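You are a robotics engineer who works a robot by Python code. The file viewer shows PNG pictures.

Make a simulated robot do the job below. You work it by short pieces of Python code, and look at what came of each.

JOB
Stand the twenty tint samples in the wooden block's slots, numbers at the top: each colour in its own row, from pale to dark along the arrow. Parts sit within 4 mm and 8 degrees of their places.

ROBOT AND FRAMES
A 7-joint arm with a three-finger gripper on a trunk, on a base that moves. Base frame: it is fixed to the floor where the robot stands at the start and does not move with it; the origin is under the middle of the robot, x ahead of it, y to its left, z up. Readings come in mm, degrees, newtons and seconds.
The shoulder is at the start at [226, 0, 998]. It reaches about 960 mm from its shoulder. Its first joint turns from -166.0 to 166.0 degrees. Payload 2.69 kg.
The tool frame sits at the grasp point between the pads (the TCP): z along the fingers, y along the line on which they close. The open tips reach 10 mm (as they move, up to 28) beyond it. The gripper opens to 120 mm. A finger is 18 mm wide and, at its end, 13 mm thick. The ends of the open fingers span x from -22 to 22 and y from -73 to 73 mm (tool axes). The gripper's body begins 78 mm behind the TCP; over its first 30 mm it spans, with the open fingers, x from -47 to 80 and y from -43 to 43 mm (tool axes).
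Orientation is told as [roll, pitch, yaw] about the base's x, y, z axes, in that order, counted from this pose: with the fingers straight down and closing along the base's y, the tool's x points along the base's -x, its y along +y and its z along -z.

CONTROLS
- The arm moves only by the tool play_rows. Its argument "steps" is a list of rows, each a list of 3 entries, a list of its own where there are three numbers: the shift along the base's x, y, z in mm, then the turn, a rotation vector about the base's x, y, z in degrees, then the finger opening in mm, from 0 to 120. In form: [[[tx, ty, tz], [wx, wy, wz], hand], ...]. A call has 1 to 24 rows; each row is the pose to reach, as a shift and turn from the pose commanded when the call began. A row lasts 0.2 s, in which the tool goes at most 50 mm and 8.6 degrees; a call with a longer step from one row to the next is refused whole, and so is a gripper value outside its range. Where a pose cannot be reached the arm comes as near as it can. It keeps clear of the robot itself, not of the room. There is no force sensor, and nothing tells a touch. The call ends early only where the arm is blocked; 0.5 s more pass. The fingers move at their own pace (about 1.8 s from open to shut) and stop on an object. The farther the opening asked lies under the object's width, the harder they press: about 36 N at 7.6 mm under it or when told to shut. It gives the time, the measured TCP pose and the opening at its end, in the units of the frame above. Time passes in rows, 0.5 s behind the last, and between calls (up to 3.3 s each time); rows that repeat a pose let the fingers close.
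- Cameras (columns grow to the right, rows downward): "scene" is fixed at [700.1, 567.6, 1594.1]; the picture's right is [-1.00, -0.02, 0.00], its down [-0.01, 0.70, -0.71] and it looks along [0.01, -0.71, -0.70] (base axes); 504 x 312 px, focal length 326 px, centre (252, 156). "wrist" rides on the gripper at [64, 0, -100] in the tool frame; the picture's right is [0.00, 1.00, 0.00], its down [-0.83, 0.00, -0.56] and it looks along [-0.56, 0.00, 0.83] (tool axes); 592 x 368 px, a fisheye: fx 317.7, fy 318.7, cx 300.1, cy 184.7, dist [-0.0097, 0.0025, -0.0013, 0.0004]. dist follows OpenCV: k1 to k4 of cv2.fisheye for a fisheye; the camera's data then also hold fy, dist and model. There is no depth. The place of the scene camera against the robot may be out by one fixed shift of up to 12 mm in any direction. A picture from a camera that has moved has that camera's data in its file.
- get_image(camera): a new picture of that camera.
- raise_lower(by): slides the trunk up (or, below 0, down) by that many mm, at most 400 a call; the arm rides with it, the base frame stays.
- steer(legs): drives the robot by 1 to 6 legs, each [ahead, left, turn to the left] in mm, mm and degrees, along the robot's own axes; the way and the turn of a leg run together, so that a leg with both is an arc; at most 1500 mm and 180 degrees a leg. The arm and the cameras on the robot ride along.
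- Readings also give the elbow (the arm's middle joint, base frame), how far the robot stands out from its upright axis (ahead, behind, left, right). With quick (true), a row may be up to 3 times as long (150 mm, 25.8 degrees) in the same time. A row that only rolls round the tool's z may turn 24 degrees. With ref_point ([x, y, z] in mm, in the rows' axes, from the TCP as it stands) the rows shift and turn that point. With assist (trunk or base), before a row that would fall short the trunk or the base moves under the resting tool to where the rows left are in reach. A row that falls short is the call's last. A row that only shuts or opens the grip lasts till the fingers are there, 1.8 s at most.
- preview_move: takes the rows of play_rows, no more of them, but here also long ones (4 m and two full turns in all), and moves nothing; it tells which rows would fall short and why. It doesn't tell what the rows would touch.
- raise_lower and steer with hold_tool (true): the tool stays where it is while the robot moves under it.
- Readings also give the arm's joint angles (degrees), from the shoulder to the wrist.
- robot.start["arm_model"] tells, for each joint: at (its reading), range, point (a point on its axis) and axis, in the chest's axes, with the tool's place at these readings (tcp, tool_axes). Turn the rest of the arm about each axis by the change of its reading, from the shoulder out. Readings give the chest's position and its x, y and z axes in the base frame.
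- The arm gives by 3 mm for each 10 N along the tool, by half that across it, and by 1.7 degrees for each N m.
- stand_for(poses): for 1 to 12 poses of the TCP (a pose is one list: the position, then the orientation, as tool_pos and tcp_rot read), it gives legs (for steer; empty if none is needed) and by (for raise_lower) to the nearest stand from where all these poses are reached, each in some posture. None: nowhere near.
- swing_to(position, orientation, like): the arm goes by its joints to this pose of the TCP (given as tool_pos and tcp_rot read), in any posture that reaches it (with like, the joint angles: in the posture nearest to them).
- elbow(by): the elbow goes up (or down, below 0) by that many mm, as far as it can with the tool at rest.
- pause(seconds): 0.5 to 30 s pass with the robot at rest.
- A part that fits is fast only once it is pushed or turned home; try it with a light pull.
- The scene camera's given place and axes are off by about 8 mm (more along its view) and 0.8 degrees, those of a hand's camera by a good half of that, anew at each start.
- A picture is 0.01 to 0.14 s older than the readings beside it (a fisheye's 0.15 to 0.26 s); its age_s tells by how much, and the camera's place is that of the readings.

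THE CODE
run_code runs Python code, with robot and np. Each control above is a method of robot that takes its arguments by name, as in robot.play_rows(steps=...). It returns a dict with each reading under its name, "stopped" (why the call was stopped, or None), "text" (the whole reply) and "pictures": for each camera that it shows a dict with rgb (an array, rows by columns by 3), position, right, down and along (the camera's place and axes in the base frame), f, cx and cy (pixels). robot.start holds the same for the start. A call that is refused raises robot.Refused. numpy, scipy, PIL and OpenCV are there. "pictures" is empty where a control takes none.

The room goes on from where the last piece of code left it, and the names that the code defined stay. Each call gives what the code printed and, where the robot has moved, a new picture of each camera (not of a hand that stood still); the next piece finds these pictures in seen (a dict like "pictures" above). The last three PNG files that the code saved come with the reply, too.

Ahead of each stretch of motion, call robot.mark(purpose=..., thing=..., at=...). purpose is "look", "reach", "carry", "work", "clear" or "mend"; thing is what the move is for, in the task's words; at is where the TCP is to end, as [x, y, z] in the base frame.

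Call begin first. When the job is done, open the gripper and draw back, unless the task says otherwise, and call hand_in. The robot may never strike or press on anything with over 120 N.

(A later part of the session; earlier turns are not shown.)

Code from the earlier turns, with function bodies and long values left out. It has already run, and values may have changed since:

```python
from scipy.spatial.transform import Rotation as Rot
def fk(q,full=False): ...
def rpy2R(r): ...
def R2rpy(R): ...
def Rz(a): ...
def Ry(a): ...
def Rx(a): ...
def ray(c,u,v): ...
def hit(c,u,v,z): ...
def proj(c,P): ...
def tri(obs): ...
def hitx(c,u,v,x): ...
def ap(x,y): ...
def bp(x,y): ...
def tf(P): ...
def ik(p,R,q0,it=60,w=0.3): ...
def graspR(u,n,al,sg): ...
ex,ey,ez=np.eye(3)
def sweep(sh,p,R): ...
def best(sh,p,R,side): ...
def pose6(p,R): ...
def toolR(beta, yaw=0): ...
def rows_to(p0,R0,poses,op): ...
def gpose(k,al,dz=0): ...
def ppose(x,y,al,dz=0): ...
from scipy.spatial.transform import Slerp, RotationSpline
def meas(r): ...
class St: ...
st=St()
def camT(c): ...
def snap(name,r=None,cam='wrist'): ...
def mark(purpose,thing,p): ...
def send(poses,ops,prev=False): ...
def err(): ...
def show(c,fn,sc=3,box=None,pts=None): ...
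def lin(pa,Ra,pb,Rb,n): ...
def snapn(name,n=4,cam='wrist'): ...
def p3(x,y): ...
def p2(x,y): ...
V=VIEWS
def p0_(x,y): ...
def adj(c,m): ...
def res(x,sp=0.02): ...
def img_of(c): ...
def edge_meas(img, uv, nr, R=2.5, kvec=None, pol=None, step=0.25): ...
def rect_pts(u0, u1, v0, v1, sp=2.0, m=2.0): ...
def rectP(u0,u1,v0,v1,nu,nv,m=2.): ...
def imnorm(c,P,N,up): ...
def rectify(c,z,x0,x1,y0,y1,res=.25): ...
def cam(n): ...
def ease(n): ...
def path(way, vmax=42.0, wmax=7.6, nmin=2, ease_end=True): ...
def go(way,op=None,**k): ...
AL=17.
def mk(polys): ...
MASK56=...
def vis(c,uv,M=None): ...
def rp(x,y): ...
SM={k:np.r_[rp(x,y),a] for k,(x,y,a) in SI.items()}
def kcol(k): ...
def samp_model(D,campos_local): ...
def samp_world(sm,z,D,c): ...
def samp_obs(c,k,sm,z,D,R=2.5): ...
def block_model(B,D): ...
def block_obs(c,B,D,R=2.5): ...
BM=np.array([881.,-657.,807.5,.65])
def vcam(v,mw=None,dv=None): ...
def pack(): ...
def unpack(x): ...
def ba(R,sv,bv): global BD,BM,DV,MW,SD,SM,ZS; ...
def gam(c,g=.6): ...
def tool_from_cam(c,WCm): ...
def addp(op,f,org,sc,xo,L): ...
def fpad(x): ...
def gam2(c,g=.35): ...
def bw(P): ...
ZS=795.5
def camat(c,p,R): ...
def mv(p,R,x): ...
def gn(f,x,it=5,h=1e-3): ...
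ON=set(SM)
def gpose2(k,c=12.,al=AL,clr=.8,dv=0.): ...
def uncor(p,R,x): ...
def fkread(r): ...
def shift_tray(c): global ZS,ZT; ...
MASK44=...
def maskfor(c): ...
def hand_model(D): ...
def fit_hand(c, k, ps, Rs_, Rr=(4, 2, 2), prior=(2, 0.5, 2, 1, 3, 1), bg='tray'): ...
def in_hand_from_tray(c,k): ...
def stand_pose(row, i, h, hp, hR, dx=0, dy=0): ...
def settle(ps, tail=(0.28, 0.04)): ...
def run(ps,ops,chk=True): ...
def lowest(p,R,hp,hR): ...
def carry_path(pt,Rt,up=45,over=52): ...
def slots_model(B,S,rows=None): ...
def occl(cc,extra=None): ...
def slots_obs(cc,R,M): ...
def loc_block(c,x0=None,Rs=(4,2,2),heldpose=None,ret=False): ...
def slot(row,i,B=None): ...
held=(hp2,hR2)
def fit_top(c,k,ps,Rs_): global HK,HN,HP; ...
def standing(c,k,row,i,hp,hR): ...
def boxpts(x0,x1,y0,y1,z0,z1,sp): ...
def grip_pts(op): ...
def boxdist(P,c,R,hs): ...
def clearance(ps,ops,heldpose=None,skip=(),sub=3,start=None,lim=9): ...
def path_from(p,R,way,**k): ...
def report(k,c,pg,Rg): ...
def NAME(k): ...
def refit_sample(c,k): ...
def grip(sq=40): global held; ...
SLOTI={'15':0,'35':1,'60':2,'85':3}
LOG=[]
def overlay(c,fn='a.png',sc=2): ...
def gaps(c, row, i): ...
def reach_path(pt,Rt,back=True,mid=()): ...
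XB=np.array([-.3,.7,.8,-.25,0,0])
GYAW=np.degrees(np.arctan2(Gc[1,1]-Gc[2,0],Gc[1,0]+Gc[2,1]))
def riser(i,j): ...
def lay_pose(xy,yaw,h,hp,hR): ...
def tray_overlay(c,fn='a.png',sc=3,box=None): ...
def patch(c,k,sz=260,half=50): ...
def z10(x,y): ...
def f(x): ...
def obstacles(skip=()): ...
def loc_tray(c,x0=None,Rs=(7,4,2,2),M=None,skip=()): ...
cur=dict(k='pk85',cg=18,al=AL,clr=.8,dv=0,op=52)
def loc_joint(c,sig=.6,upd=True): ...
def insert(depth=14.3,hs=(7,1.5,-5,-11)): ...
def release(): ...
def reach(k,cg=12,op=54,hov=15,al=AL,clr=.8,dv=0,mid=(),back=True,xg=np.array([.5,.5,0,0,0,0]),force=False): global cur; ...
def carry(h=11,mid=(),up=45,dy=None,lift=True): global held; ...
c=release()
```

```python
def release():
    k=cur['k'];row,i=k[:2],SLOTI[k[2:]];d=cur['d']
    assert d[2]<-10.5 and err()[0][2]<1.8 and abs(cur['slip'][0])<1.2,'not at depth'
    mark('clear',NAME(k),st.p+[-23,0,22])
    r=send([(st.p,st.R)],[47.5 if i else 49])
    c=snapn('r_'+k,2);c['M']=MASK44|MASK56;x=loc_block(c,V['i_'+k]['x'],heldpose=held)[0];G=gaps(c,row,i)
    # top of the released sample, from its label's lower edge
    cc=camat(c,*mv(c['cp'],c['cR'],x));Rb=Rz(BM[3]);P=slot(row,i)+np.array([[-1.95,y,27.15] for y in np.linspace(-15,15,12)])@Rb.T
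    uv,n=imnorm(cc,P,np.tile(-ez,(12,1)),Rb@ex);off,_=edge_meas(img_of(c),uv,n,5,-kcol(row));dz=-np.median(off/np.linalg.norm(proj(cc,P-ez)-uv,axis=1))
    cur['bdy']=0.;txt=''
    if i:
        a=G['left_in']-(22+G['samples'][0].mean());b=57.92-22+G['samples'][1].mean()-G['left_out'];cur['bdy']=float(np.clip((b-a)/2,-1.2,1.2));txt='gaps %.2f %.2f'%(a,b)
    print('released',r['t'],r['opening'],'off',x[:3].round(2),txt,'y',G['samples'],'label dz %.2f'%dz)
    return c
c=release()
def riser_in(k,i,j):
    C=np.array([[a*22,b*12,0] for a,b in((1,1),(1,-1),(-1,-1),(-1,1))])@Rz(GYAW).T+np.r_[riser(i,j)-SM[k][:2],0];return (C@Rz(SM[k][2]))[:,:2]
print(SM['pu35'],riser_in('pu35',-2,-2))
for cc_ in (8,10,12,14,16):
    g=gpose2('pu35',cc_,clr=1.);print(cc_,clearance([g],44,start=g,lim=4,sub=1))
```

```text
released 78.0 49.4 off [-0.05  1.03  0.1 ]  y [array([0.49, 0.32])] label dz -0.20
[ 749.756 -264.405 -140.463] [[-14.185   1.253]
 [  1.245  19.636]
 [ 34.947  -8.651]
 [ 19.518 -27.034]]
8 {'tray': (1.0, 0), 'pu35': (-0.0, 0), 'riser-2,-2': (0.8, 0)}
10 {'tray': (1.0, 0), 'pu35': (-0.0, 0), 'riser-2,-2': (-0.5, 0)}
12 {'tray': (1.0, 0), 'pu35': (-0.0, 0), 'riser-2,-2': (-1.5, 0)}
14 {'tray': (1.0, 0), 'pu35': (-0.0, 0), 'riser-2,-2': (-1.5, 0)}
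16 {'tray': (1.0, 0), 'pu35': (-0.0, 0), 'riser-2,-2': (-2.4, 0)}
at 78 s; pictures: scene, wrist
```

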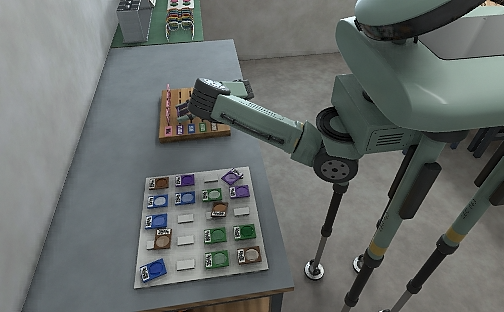

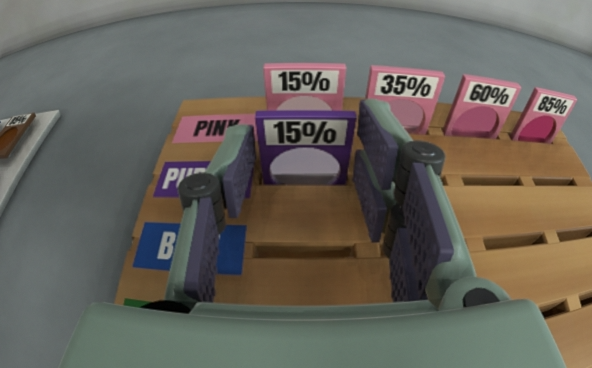

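```python
pg,Rg=gpose2('pu35',7.5,clr=1.2);ps=reach_path(pg+[0,0,15],Rg);print(len(ps))
for p,R in ps:print(p.round(0),R[:,2].round(2),R[:,0].round(2))
print(clearance(ps,56,lim=15));print(send(ps[1::2]+[(pg,Rg)],56,True))
```

```text
27
[ 889. -569.  846.] [ 0.95  0.01 -0.3 ] [ 0.3  -0.    0.95]
[ 876. -569.  864.] [ 0.95  0.01 -0.3 ] [ 0.3  -0.    0.95]
[ 873. -559.  887.] [ 0.95  0.01 -0.3 ] [ 0.3  -0.    0.95]
[ 864. -541.  905.] [ 0.95 -0.04 -0.32] [ 0.32 -0.09  0.94]
[ 857. -527.  903.] [ 0.93 -0.09 -0.36] [ 0.34 -0.21  0.92]
[ 850. -513.  901.] [ 0.9  -0.14 -0.4 ] [ 0.34 -0.32  0.88]
[ 842. -499.  899.] [ 0.87 -0.19 -0.45] [ 0.34 -0.44  0.84]
[ 835. -485.  897.] [ 0.84 -0.22 -0.5 ] [ 0.32 -0.54  0.78]
[ 827. -471.  895.] [ 0.8  -0.25 -0.55] [ 0.29 -0.64  0.71]
[ 820. -458.  894.] [ 0.75 -0.27 -0.6 ] [ 0.25 -0.73  0.64]
[ 813. -444.  892.] [ 0.7  -0.28 -0.65] [ 0.19 -0.81  0.56]
[ 805. -430.  890.] [ 0.65 -0.28 -0.7 ] [ 0.13 -0.87  0.47]
[ 798. -416.  888.] [ 0.6  -0.27 -0.75] [ 0.06 -0.92  0.39]
[ 790. -402.  886.] [ 0.55 -0.26 -0.79] [-0.02 -0.95  0.3 ]
[ 783. -389.  884.] [ 0.5  -0.23 -0.83] [-0.1  -0.97  0.21]
[ 776. -375.  882.] [ 0.45 -0.2  -0.87] [-0.18 -0.98  0.12]
[ 768. -361.  881.] [ 0.4  -0.15 -0.9 ] [-0.27 -0.96  0.04]
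[ 761. -347.  879.] [ 0.36 -0.1  -0.93] [-0.36 -0.93 -0.04]
[ 753. -333.  877.] [ 0.32 -0.05 -0.95] [-0.45 -0.89 -0.11]
[ 746. -319.  875.] [ 0.29  0.01 -0.96] [-0.54 -0.82 -0.17]
[ 738. -306.  873.] [ 0.26  0.08 -0.96] [-0.62 -0.75 -0.23]
[ 731. -292.  871.] [ 0.24  0.15 -0.96] [-0.7  -0.67 -0.27]
[ 727. -284.  852.] [ 0.23  0.19 -0.96] [-0.74 -0.61 -0.29]
[ 727. -284.  841.] [ 0.23  0.19 -0.96] [-0.74 -0.61 -0.29]
[ 727. -284.  837.] [ 0.23  0.19 -0.96] [-0.74 -0.61 -0.29]
[ 727. -284.  836.] [ 0.23  0.19 -0.96] [-0.74 -0.61 -0.29]
[ 727. -284.  836.] [ 0.23  0.19 -0.96] [-0.74 -0.61 -0.29]
{'block': (5.0, 0), 'pu@0': (5.1, 0), 'pu35': (10.9, 26)}
every row is in reach
at 78 s; pictures: scene, wrist
```

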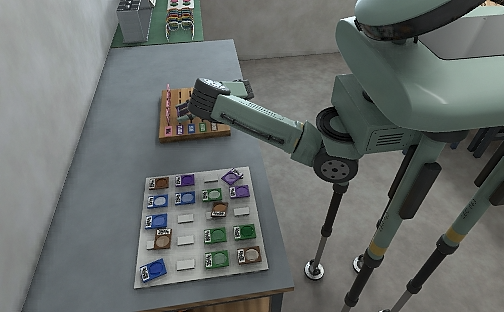

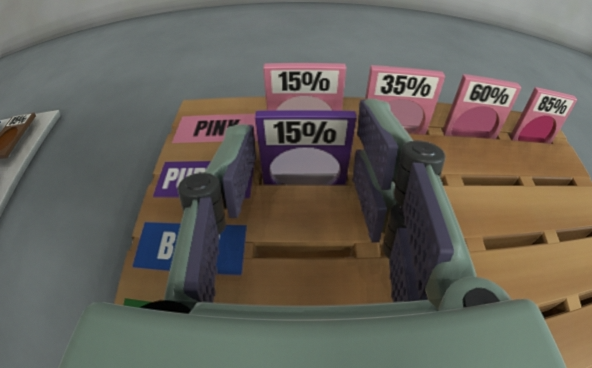

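```python
def run(ps,ops,chk=True):
    ops=[ops]*len(ps) if np.isscalar(ops) else list(ops)
    if chk:
        t=send(ps[::-2][::-1],ops[::-2][::-1],True)
        if 'every row' not in t: print('PREVIEW',t);raise RuntimeError('not in reach')
    cuts=[0]+([len(ps)-24] if len(ps)>24 else [])+[len(ps)]
    for a,b in zip(cuts[:-1],cuts[1:]):
        r=send(ps[a:b],ops[a:b])
        if r['stopped']: raise RuntimeError('stopped '+str(r['stopped']))
    return r
c=reach('pu35',7.5,op=56,clr=1.2,xg=np.zeros(6));tray_overlay(c,sc=2);print(riser_in('pu35',-2,-2))
```

```text
clear {'block': (4.8, 0), 'pu@0': (1.6, 0)} 27
t 84.2 off [-2.86 -0.7  -0.04  0.22 -0.06 -0.06] 0.17 {'pu35': [1.7, 1.5, -0.1]} read [ 0.11 -0.51 -0.69] [0.07 0.06 0.09] [-26.1, 107.6, 81.8, 144.4, 79.5, 96.2, 22.1]
pu35 true-goal [-4.5 -2.3 15. ] [ 0.2 -0.1  0. ]
down {'tray': (2.2, 0), 'riser-2,-2': (3.7, 0)} shut {'riser-2,-2': (-0.2, 0)}
[[-11.899   1.324]
 [  3.497  19.736]
 [ 37.251  -8.489]
 [ 21.856 -26.9  ]]
at 84 s; pictures: scene, wrist, a.png
```

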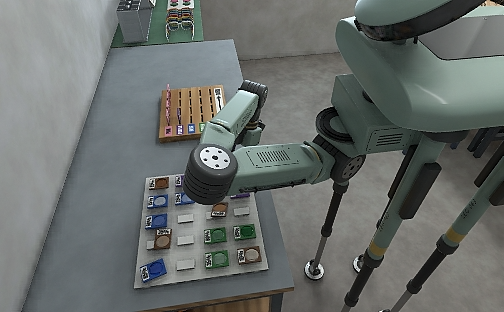

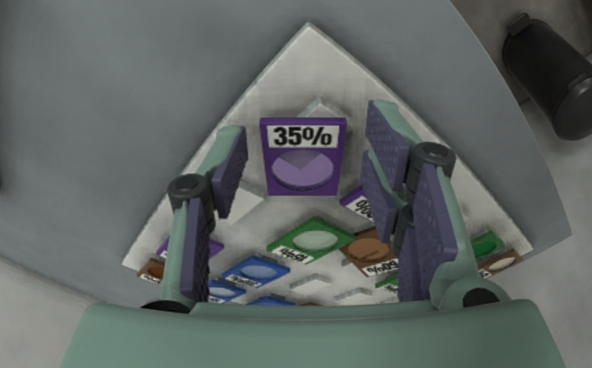

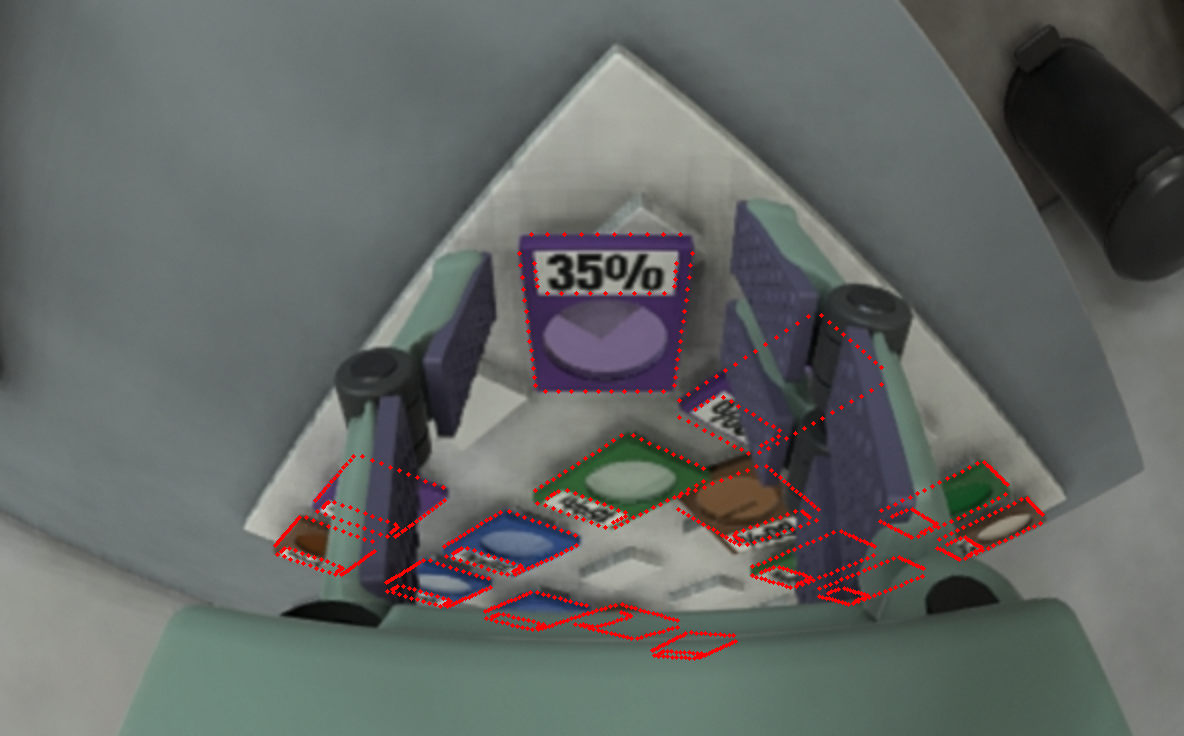

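```python
c=V['pre_pu35'];cc=camat(c,*mv(c['cp'],c['cR'],c['x']))
C=np.array([[a*22,b*12,0] for a,b in((1,1),(1,-1),(-1,-1),(-1,1))])@Rz(GYAW).T+np.r_[riser(-2,-2),ZS-3.9]
show(gam(cc,.8),'a.png',10,(255,85,385,200),pts=[proj(cc,C)])
```

```text
at 84 s; pictures: a.png
```

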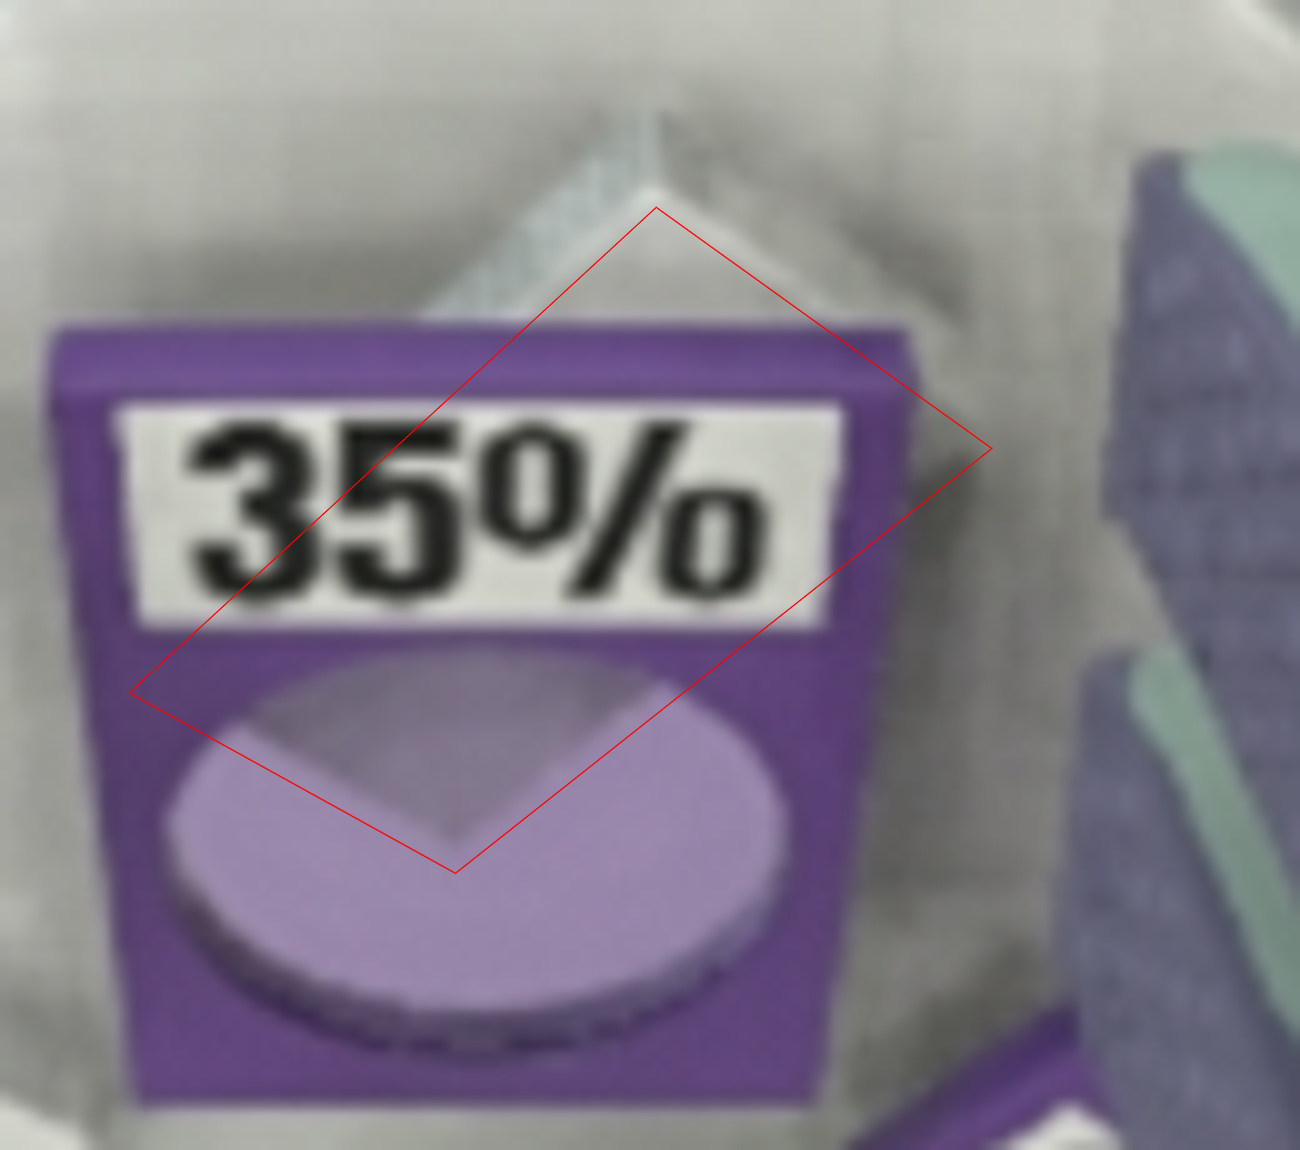

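```python
cur.update(cg=4.3,clr=.9)
pg,Rg=gpose2('pu35',4.3,AL,.9);p,R=uncor(pg,Rg,c['x']);print(p-st.p,send([(p,R)],56,True))
ps=[(p+[0,0,h],R) for h in (11,5.5,2,.7,.3,.3)]
r=run(ps,56,False);g=snapn('pre2',2);loc_tray(g,c['x']);print(loc_joint(g),err());report('pu35',g,*gpose2('pu35',4.3,AL,.9));show(gam(g,.8),'a.png',6,(210,80,420,230))
```

```text
[  2.129   0.296 -15.26 ] every row is in reach
(array([-2.88, -0.13,  0.17,  0.29, -0.01,  0.05]), np.float64(0.17), {}) (array([-1.12,  0.26, -0.93]), array([0.3 , 0.  , 0.14]))
pu35 true-goal [-0.8  0.1  0.5] [0.1 0.  0. ]
at 86 s; pictures: scene, wrist, a.png
```

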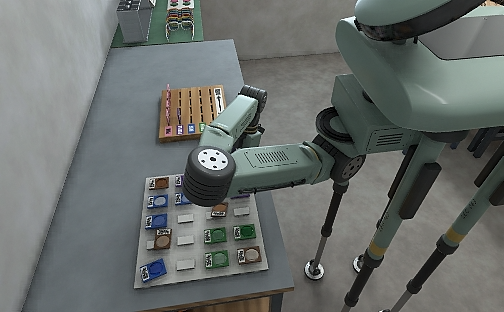

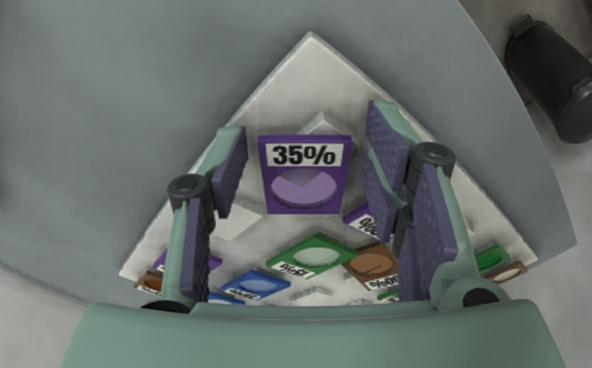

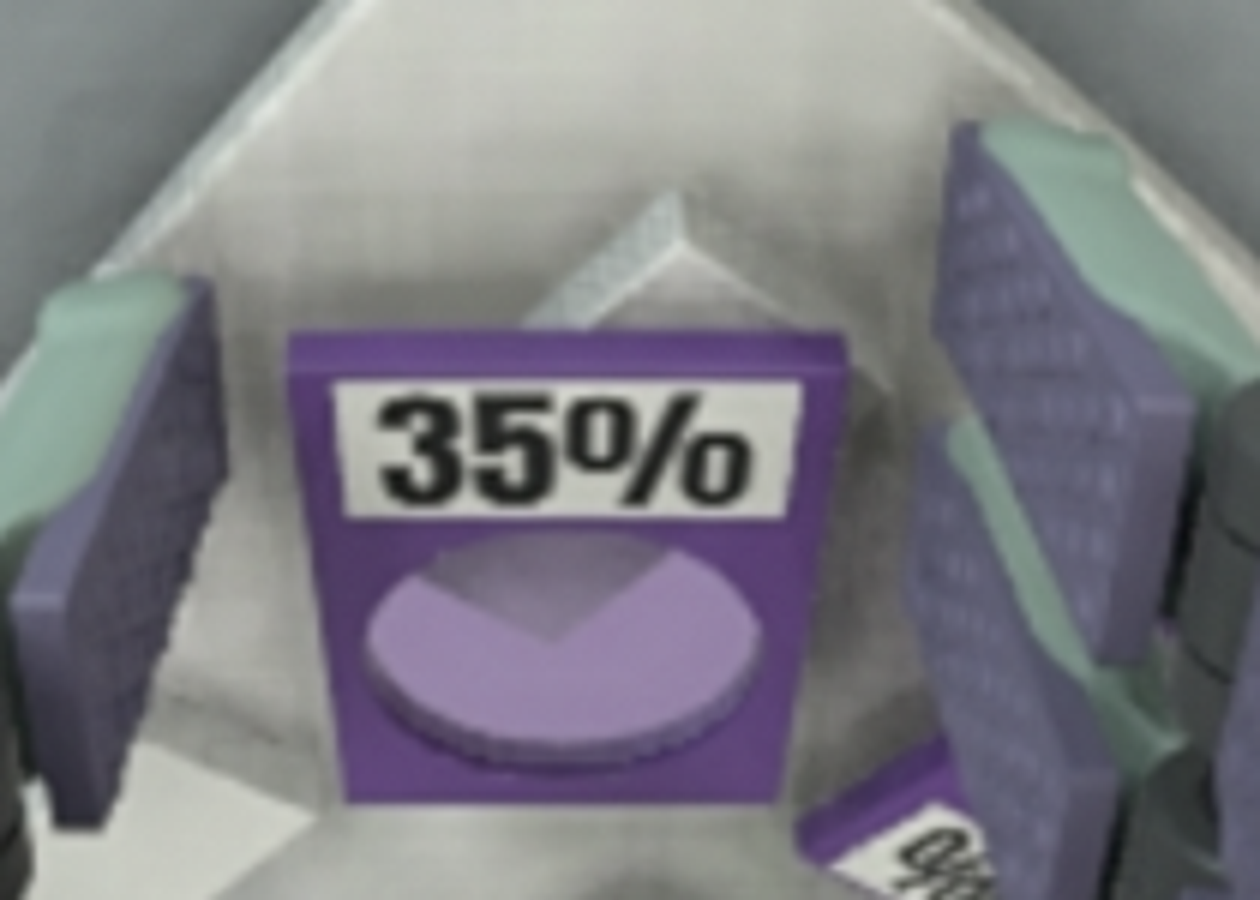

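```python
p=st.p+[.6,0,-.1];r=send([(p,st.R),(p,st.R)],[56,40]);k='pu35'
g=snapn('g_'+k,3);loc_tray(g,V['pre2']['x'],Rs=(3,2),skip=[k]);report(k,g,*gpose2('pu35',4.3,AL,.9))
held,x,med,rs=fit_hand(g,k,*in_hand_from_tray(g,k),prior=(2,1,2,1,2,1.5));print(r['opening'],held[0],x,med,err());show(gam(g,.7),'a.png',8,(225,85,400,230))
```

```text
pu35 true-goal [-0.2  0.7  1. ] [0.  0.3 0. ]
43.8 [-24.854  -0.459  30.894] [-0.051  0.303 -0.771 -0.001  0.418  1.119] 0.156293295976525 (array([ 0.02, -0.24,  0.67]), array([0.17, 0.16, 0.24]))
at 87 s; pictures: scene, wrist, a.png
```

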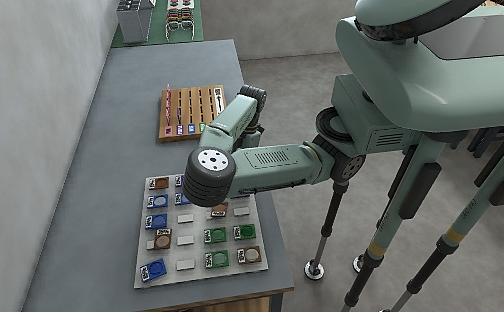

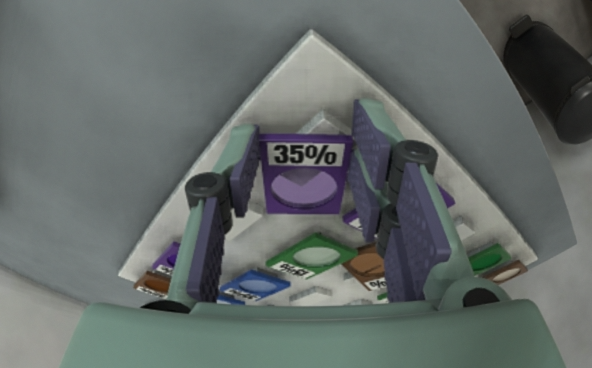

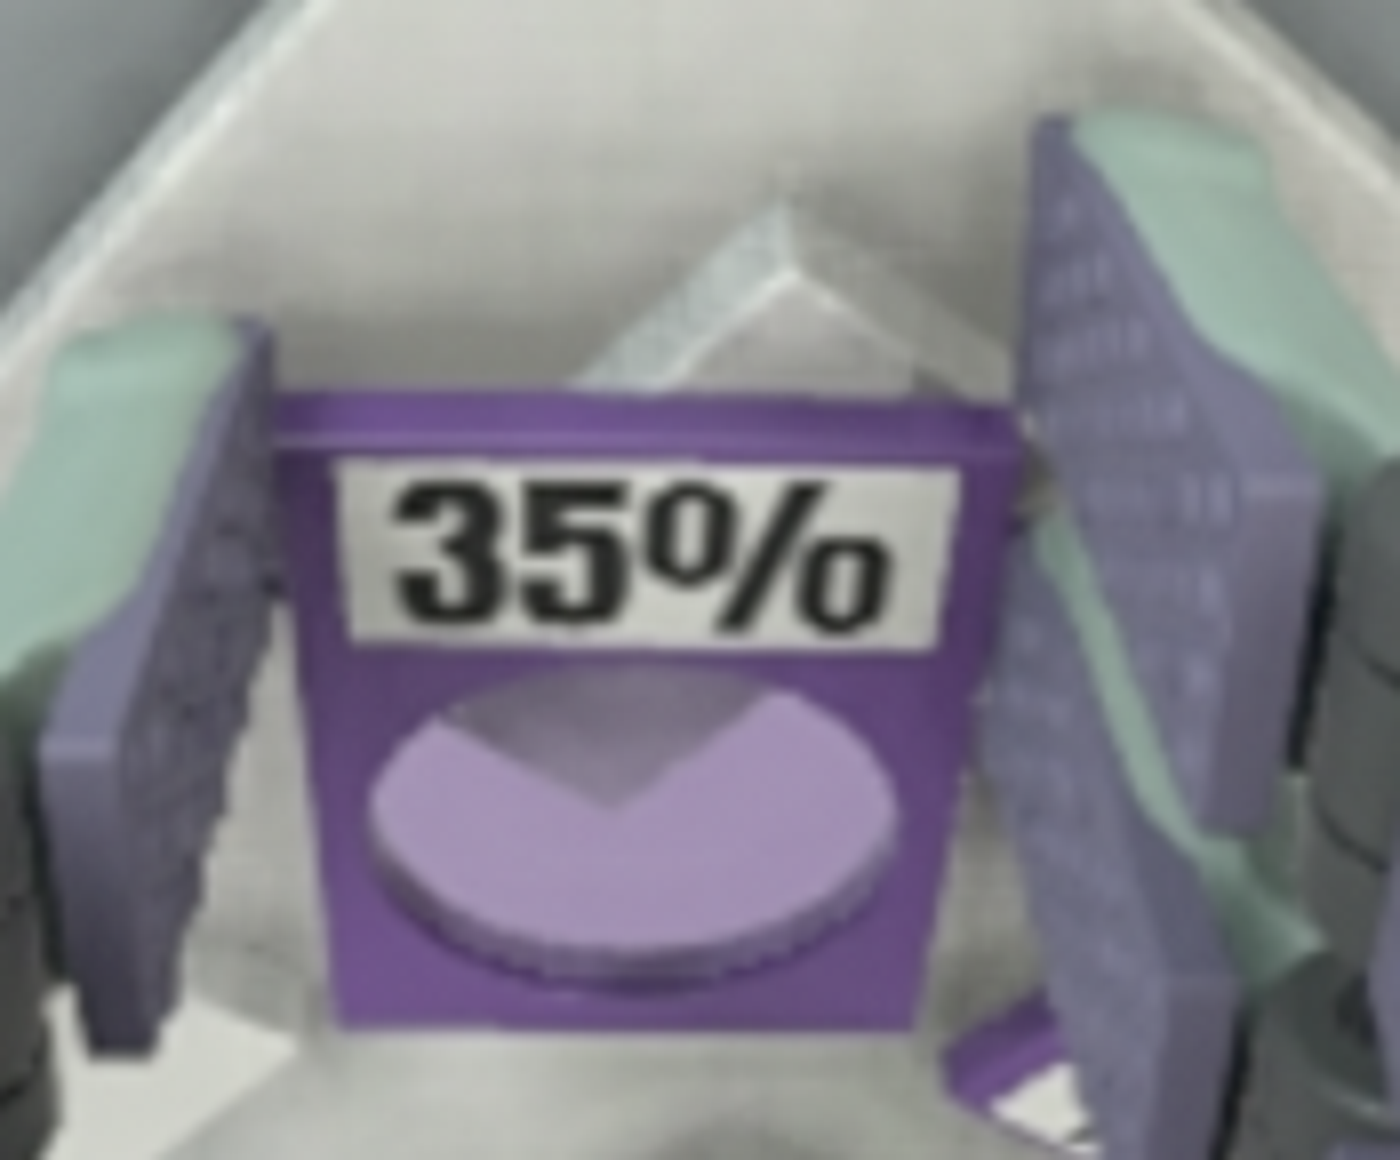

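```python
mark('carry',NAME('pu35')+' to its slot',stand_pose('pu',1,-15,*held)[0])
r=send([(st.p+[0,0,h],st.R) for h in (4,13,18)],40);g=snapn('up',2)
h2,x,med,rs=fit_hand(g,'pu35',*held,prior=(2,1,2,1,2,1.5));print(r['opening'],x,med,rs)
```

```text
43.8 [ 0.02  -0.029 -0.04  -0.001 -0.113  0.014] 0.2285423032624257 [ 0.05   0.224 -0.282 -0.588 -0.063]
at 88 s; pictures: scene, wrist
```

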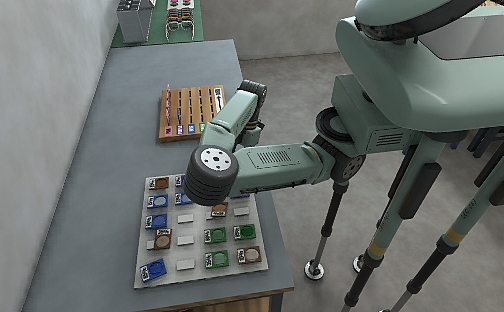

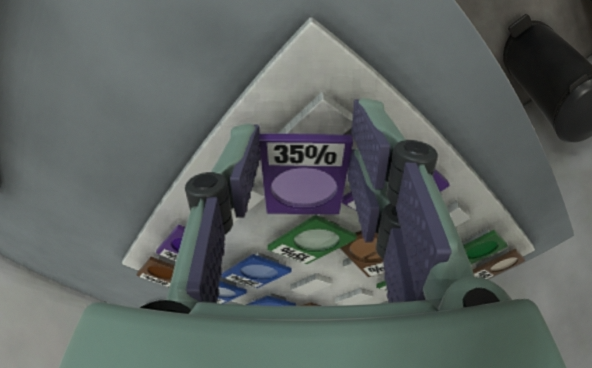

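```python
c=carry(9,up=30,lift=False);overlay(c,sc=2)
```

```text
clear {} 25
t 93.4 op 43.8 inhand shift [ 0.01 -0.   -0.32  0.38  0.22 -0.14] 0.13 [ 0.05  0.12 -0.58 -0.41 -0.01]
off [-0.18  1.47  1.22 -0.15  0.05 -0.03] 0.14 175 [0.13 0.15 0.13] read [-0.97 -0.07 -0.25] [0.07 0.01 0.11] [28.7, 107.3, 114.9, 93.4, 136.0, 103.8, -122.6]
at 93 s; pictures: scene, wrist, a.png
```

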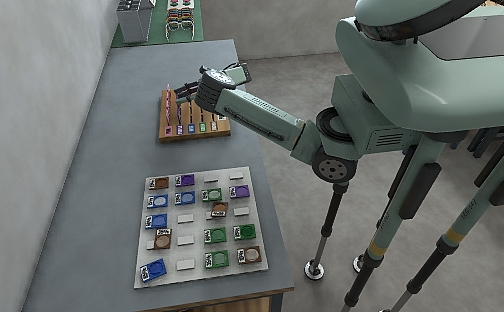

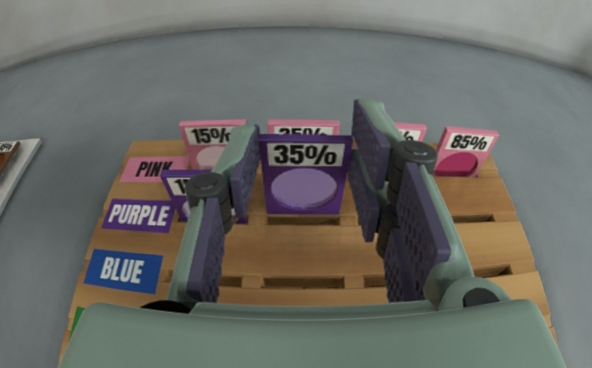

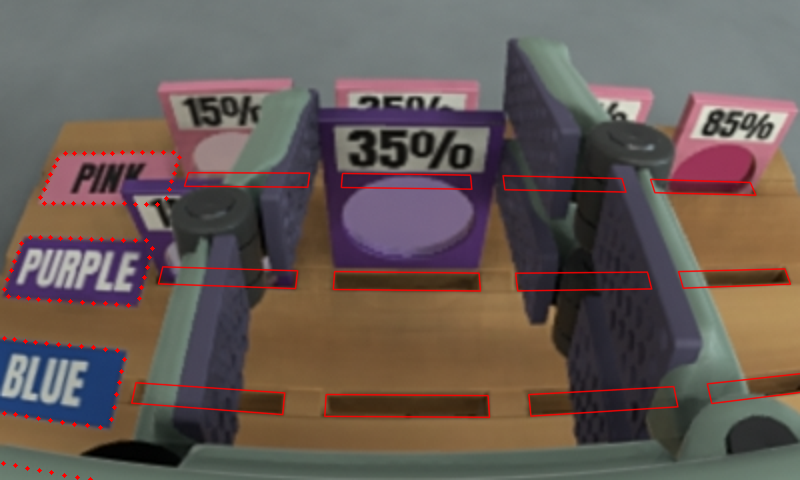

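```python
XB=np.array([-.3,1.0,.8,-.25,0,-.1])
c=insert(14.3,(5.5,1.5,-5,-11));c=release();show(c,'a.png',2,(0,40,592,300))
c=reach('pu60',12,clr=1.)
```

```text
t 94.9 op 43.8 bottom edge [ -0.01   0.18 -14.55] off [-0.22  1.79  0.96  0.01  0.03  0.2 ] 0.17 185 slip px [0.41, 0.22] read [-0.15  1.19  0.6 ] [ 0.18 -0.15  0.19]
released 95.5 47.0 off [-0.69  0.46  0.18] gaps -0.09 1.55 y [array([0.44, 0.19]), array([0.78, 0.94])] label dz -0.45
clear {'pu@0': (0.1, 0), 'pu@1': (0.0, 0)} 20
t 99.6 off [ 0.79  1.21 -0.15 -0.16  0.42  0.08] 0.16 {'pu60': [-0.8, -0.3, 0.6]} read [-0.62 -0.79  0.41] [-0.19  0.   -0.06] [-53.0, 94.2, 80.9, 131.8, 64.0, 96.9, -80.0]
pu60 true-goal [ 1.1  0.7 14.9] [-0.2  0.4 -0.5]
down {'tray': (1.8, 0)} shut {}
at 100 s; pictures: scene, wrist, a.png
```

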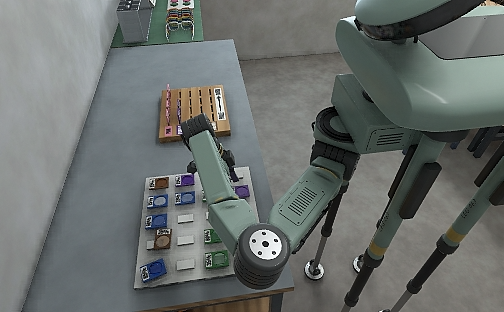

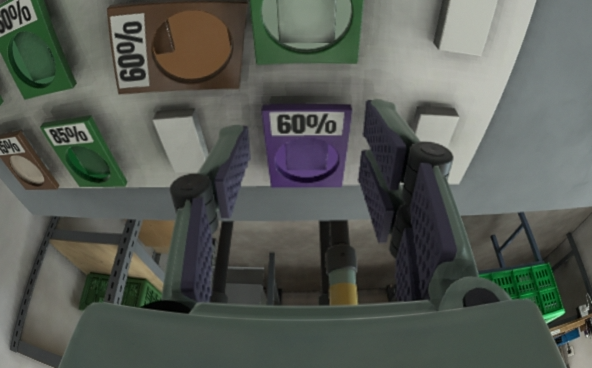

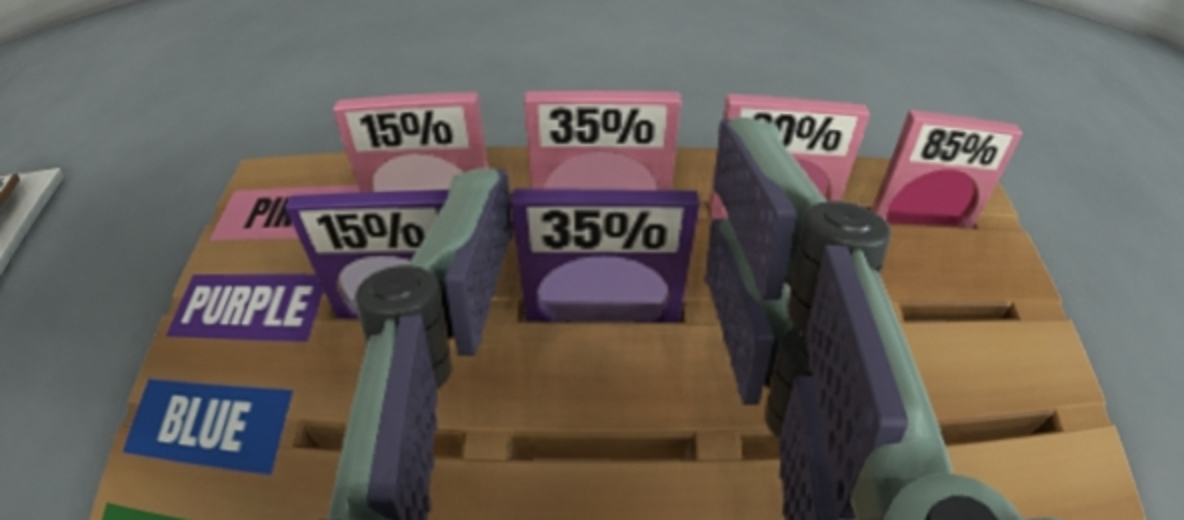

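```python
def cycle(h=11):
    g=grip();assert 42.5<st.r['opening']<45.2,'grip'
    c=carry(h)
    assert np.abs(cur['hx'][:3]).max()<1.5 and np.abs(cur['hx'][3:]).max()<1.5 and cur['hmed']<.45,'in-hand'
    assert cur['bmed']<.45 and np.abs((c['x']-XB)[:3]).max()<2,'block fit'
    insert(14.3,(6.5,1.5,-5,-11));c=release();show(c,'a.png',2,(0,40,592,300));return c
cycle();c=reach('pu85',12,clr=1.)
```

```text
refit (array([-0.02, -0.01,  0.05]), np.float64(0.15), np.int64(65))
pu60 true-goal [-1.1 -1.   0.1] [ 0.1 -0.5 -0.6]
t 101.0 op 44.0 hand [-18.2  -0.4  28.2] [-1.22  0.24 -0.19  0.05  0.23  0.48] 0.16 [ 0.02  0.17 -0.28 -0.47 -0.05]
clear {'pu@1': (6.0, 19)} 20
t 105.2 op 44.0 inhand shift [-0.02  0.27  0.11  0.23 -0.14  0.32] 0.14 [ 0.03  0.18 -0.31 -0.7  -0.06]
off [-1.17  0.03  1.61 -0.07  0.13 -0.01] 0.14 199 [0.18 0.13 0.25] read [ 0.25 -0.65 -0.2 ] [ 0.17  0.03 -0.18] [38.5, 104.7, 118.4, 77.9, 134.8, 99.7, -117.6]
t 106.5 op 44.0 bottom edge [  0.25   0.59 -12.83] off [-1.04  0.97  3.03 -0.11  0.01  0.18] 0.14 157 slip px [0.67, 0.3] read [-1.41 -0.03  0.2 ] [0.12 0.1  0.03]
released 107.0 47.3 off [-0.9   1.    1.06] gaps 1.62 0.09 y [array([0.7 , 0.52]), array([1.48, 1.32])] label dz 0.07
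clear {'pu@1': (-0.1, 0), 'pu@2': (0.5, 0)} 20
t 111.2 off [-0.45  0.83  0.44 -0.06  0.38 -0.24] 0.17 {'bl35': [0.6, 0.9, 0.3]} read [-0.29  0.36 -0.49] [-0.09  0.3  -0.03] [-31.5, 97.3, 87.2, 95.9, 66.9, 99.3, -65.9]
pu85 true-goal [-1.   0.4 15.4] [-0.1  0.4 -0.1]
down {'tray': (1.8, 0)} shut {}
at 111 s; pictures: scene, wrist, a.png
```

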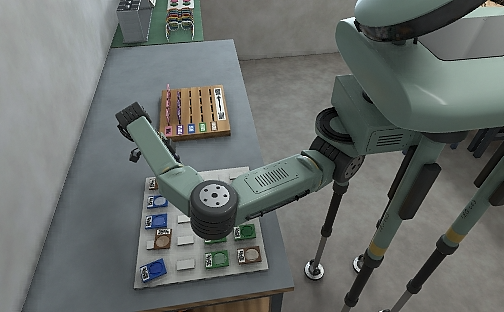

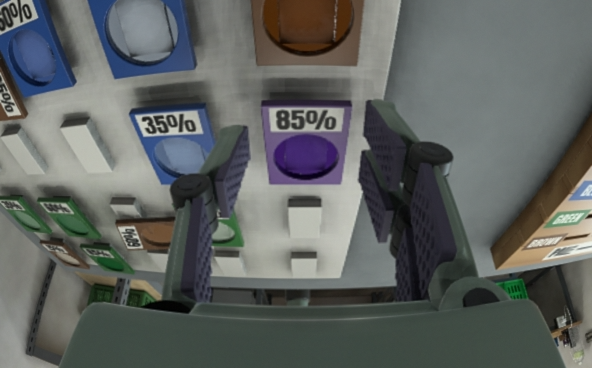

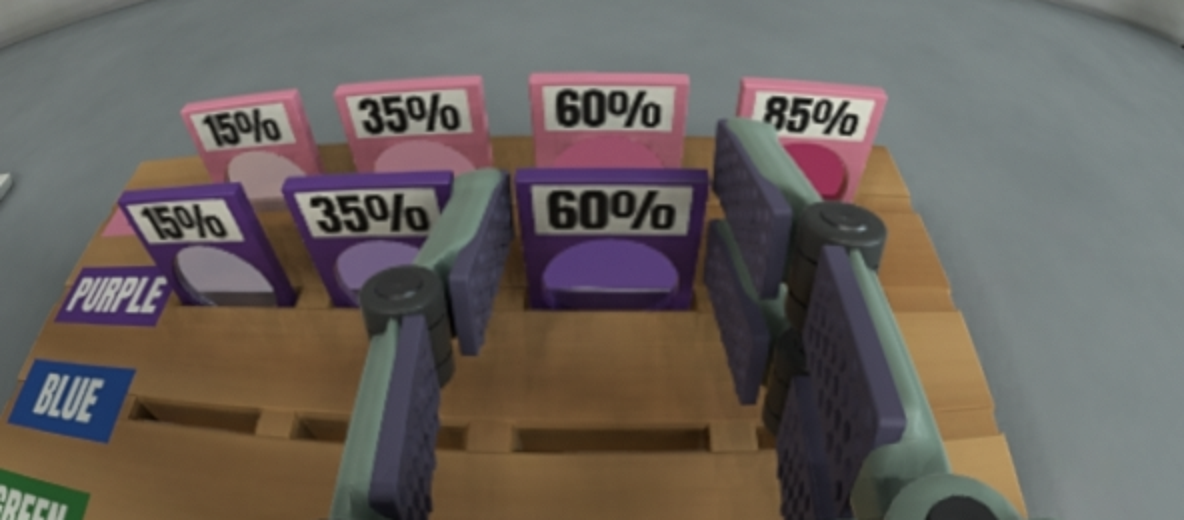

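```python
XB=np.array([-.5,.8,.8,-.2,0,-.1])
cycle();c=reach('bl15',12,clr=1.)
```

```text
refit (array([ 0.  ,  0.  , -0.01]), np.float64(0.13), np.int64(65))
pu85 true-goal [-0.5 -0.5  0.2] [-0.3 -0.2 -0.1]
t 113.0 op 44.0 hand [-17.7  -0.1  28.8] [-0.43  0.41  0.06 -0.33  0.48  0.45] 0.1 [ 0.01 -0.04   nan  0.02 -0.01]
clear {'pu@2': (5.2, 19)} 20
t 117.1 op 44.0 inhand shift [ 0.54 -0.04 -0.73  0.55 -0.41 -0.03] 0.14 [ 0.04  0.2  -0.22 -0.55 -0.04]
off [-1.14  1.43  1.82 -0.35  0.09  0.03] 0.2 190 [0.19 0.14 0.26] read [ 0.53  0.27 -0.79] [-0.12  0.08 -0.05] [47.5, 101.0, 119.2, 60.6, 134.6, 94.8, -111.7]
t 118.5 op 44.0 bottom edge [  0.71  -0.36 -12.85] off [-0.49  1.07  3.25 -0.12  0.03  0.47] 0.26 124 slip px [0.54, 0.7] read [-0.48  1.19  0.52] [-0.07 -0.01  0.3 ]
released 119.1 47.2 off [-0.52  0.61  0.32] gaps 0.02 1.54 y [array([0.38, 0.22]), array([1.04, 0.83])] label dz 0.22
clear {'pu@2': (0.2, 0), 'pu@3': (0.1, 0)} 21
t 123.4 off [-0.96 -0.22  0.56 -0.09  0.05 -0.07] 0.18 {} read [-1.69 -0.5  -0.29] [-0.1  -0.1   0.05] [-32.0, 101.0, 93.4, 79.8, 66.2, 100.1, -47.6]
bl15 true-goal [-1.4 -0.8 15.6] [-0.1  0.1 -0.3]
down {'tray': (1.8, 0)} shut {}
at 123 s; pictures: scene, wrist, a.png
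```

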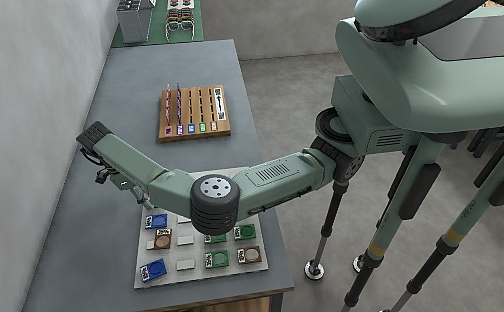

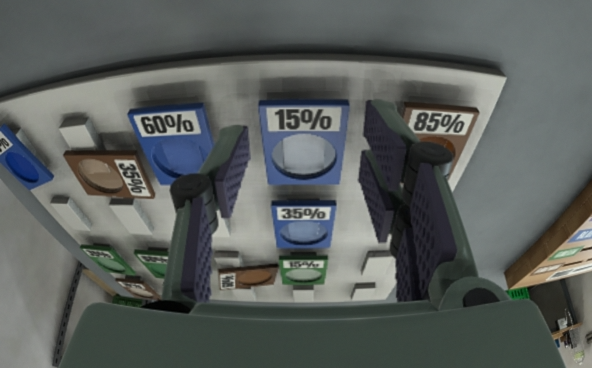

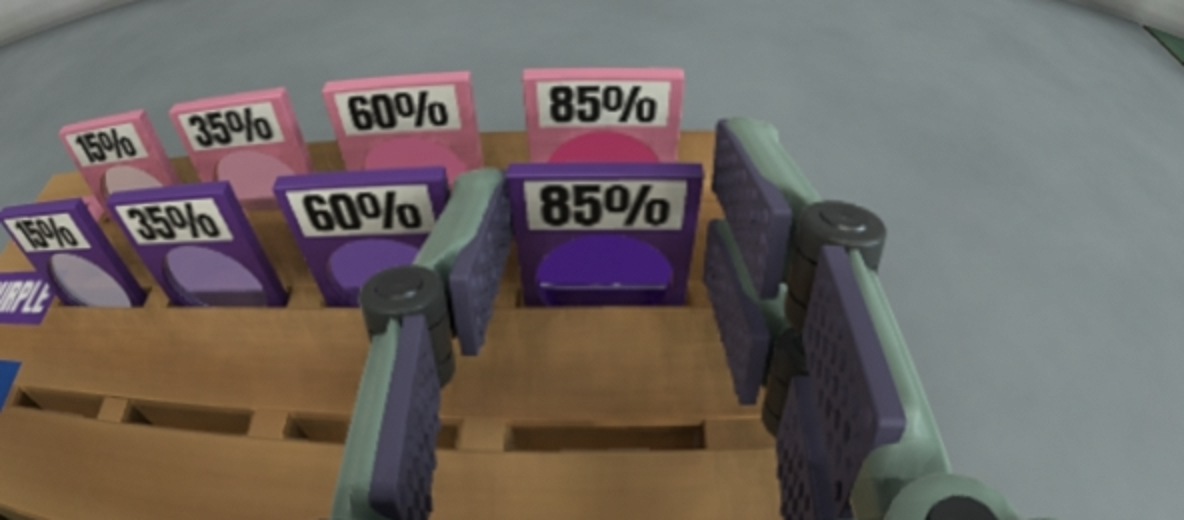

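```python
_cl=clearance
def clearance(ps,ops,heldpose=None,**kw):
    out=_cl(ps,ops,heldpose,**kw)
    if len(ps)>10:
        bad={k:v for k,v in out.items() if 3<v[1]<len(ps)-5 and v[0]<8}
        if bad: raise RuntimeError('near in mid flight %s'%bad)
    return out
cycle(10);c=reach('bl35',12,clr=1.)
```

```text
refit (array([-0.  , -0.  ,  0.02]), np.float64(0.1), np.int64(65))
bl15 true-goal [ 0.2 -0.5 -0. ] [-0.2 -0.1  0.1]
t 125.2 op 44.0 hand [-18.3  -0.2  28.7] [-0.2   0.44 -0.01  0.34  0.15  0.47] 0.13 [ 0.06  0.01 -0.19 -0.41  0.11]
clear {} 18
t 128.9 op 44.0 inhand shift [ 0.25 -0.08 -0.19  0.05  0.53  0.16] 0.12 [ 0.01  0.12 -0.38 -0.53 -0.03]
off [-0.2   0.88  0.71 -0.18  0.16 -0.13] 0.22 228 [0.1  0.12 0.14] read [ 0.36 -0.09 -0.45] [ 0.12  0.1  -0.06] [24.7, 110.7, 114.9, 108.8, 132.3, 109.8, -131.0]
t 130.3 op 44.0 bottom edge [  0.08   0.19 -12.65] off [-0.39  0.73  2.25 -0.03 -0.11 -0.15] 0.26 223 slip px [0.51, 0.3] read [-0.17 -0.44 -0.15] [ 0.3  -0.27 -0.08]
released 130.9 49.2 off [-0.25  0.61  0.85]  y [array([0.31, 0.17])] label dz -0.20
clear {'bl@0': (1.8, 0)} 19
t 134.9 off [-0.32  0.57 -0.12 -0.25  0.02 -0.36] 0.14 {} read [-0.15  0.15  0.01] [-0.19 -0.1  -0.27] [-41.3, 99.4, 88.5, 99.8, 65.9, 98.6, -59.0]
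bl35 true-goal [-0.8  0.1 14.9] [-0.3  0.  -0.3]
down {'tray': (1.8, 0)} shut {}
at 135 s; pictures: scene, wrist, a.png
```

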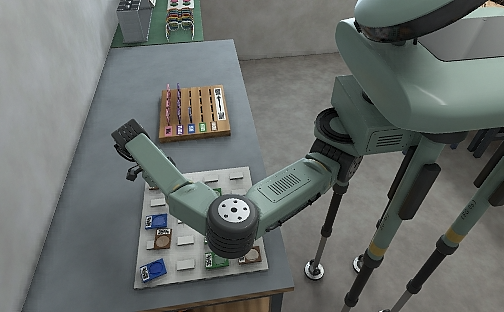

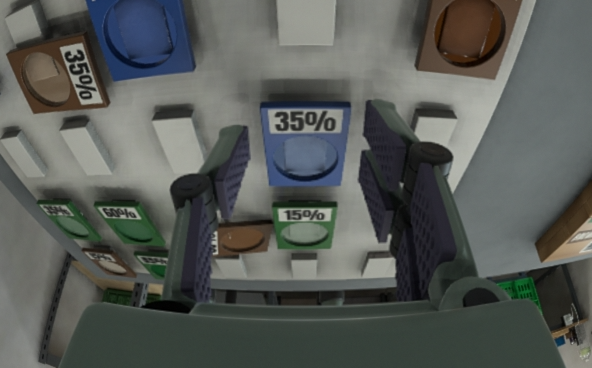

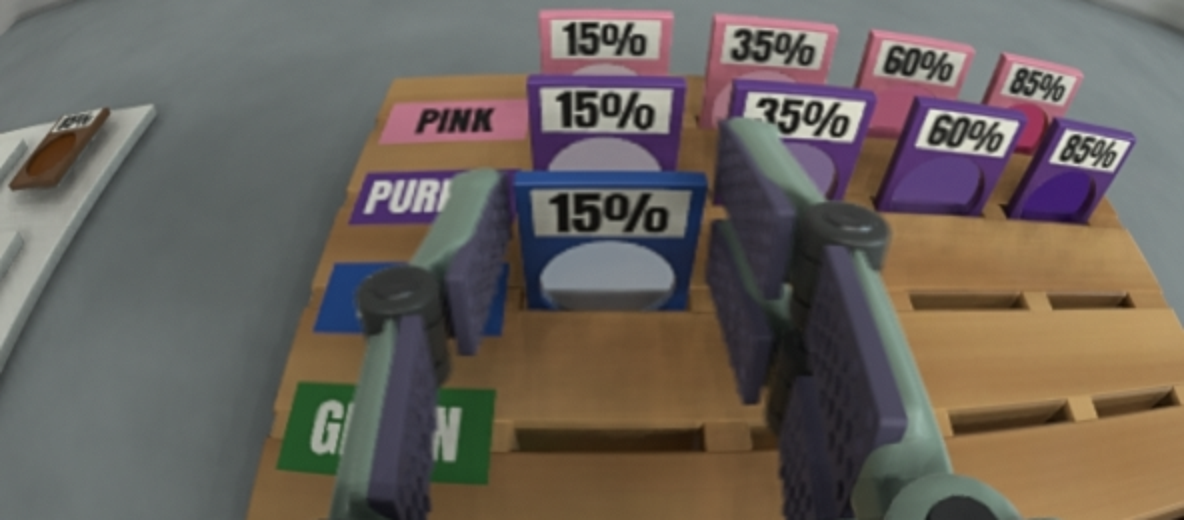

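```python
cycle(11);c=reach('bl60',12,clr=1.)
```

```text
refit (array([-0.,  0., -0.]), np.float64(0.13), np.int64(65))
bl35 true-goal [ 0.  -0.8  0.1] [-0.  -0.1  0.1]
t 136.9 op 44.4 hand [-18.2  -0.3  28.9] [-0.39  0.51  0.1   0.2  -0.07  0.89] 0.14 [ 0.02  0.09 -0.18 -0.38  0.04]
clear {'bl@0': (5.3, 18)} 19
t 140.8 op 44.4 inhand shift [ 0.2  -0.04 -0.26 -0.11  0.31  0.07] 0.16 [ 0.02  0.16 -0.49 -0.53 -0.07]
off [-0.79  0.92  0.53 -0.14 -0.   -0.03] 0.16 205 [0.11 0.14 0.13] read [-0.61  0.83 -0.6 ] [ 0.03 -0.08 -0.11] [32.7, 108.6, 116.6, 96.1, 132.2, 107.4, -127.2]
t 142.2 op 44.4 bottom edge [  0.34   0.2  -12.83] off [-0.43  1.44  2.02 -0.12  0.02  0.13] 0.19 209 slip px [0.49, 0.35] read [ 0.28 -0.25 -0.12] [ 0.2  -0.09  0.32]
released 142.8 47.3 off [-0.61  0.95  0.4 ] gaps 1.14 0.14 y [array([0.33, 0.18]), array([0.6 , 0.64])] label dz -0.07
clear {'bl@0': (0.5, 0), 'bl@1': (-0.2, 0)} 20
t 146.9 off [ 0.05 -0.29  0.11 -0.09  0.15  0.01] 0.23 {} read [ 0.27  0.01 -0.79] [ 0.1  -0.    0.04] [-39.6, 101.2, 93.7, 80.9, 67.2, 101.0, -41.3]
bl60 true-goal [-0.3 -0.7 15.1] [-0.1  0.2 -0. ]
down {'tray': (1.8, 0)} shut {}
at 147 s; pictures: scene, wrist, a.png
```

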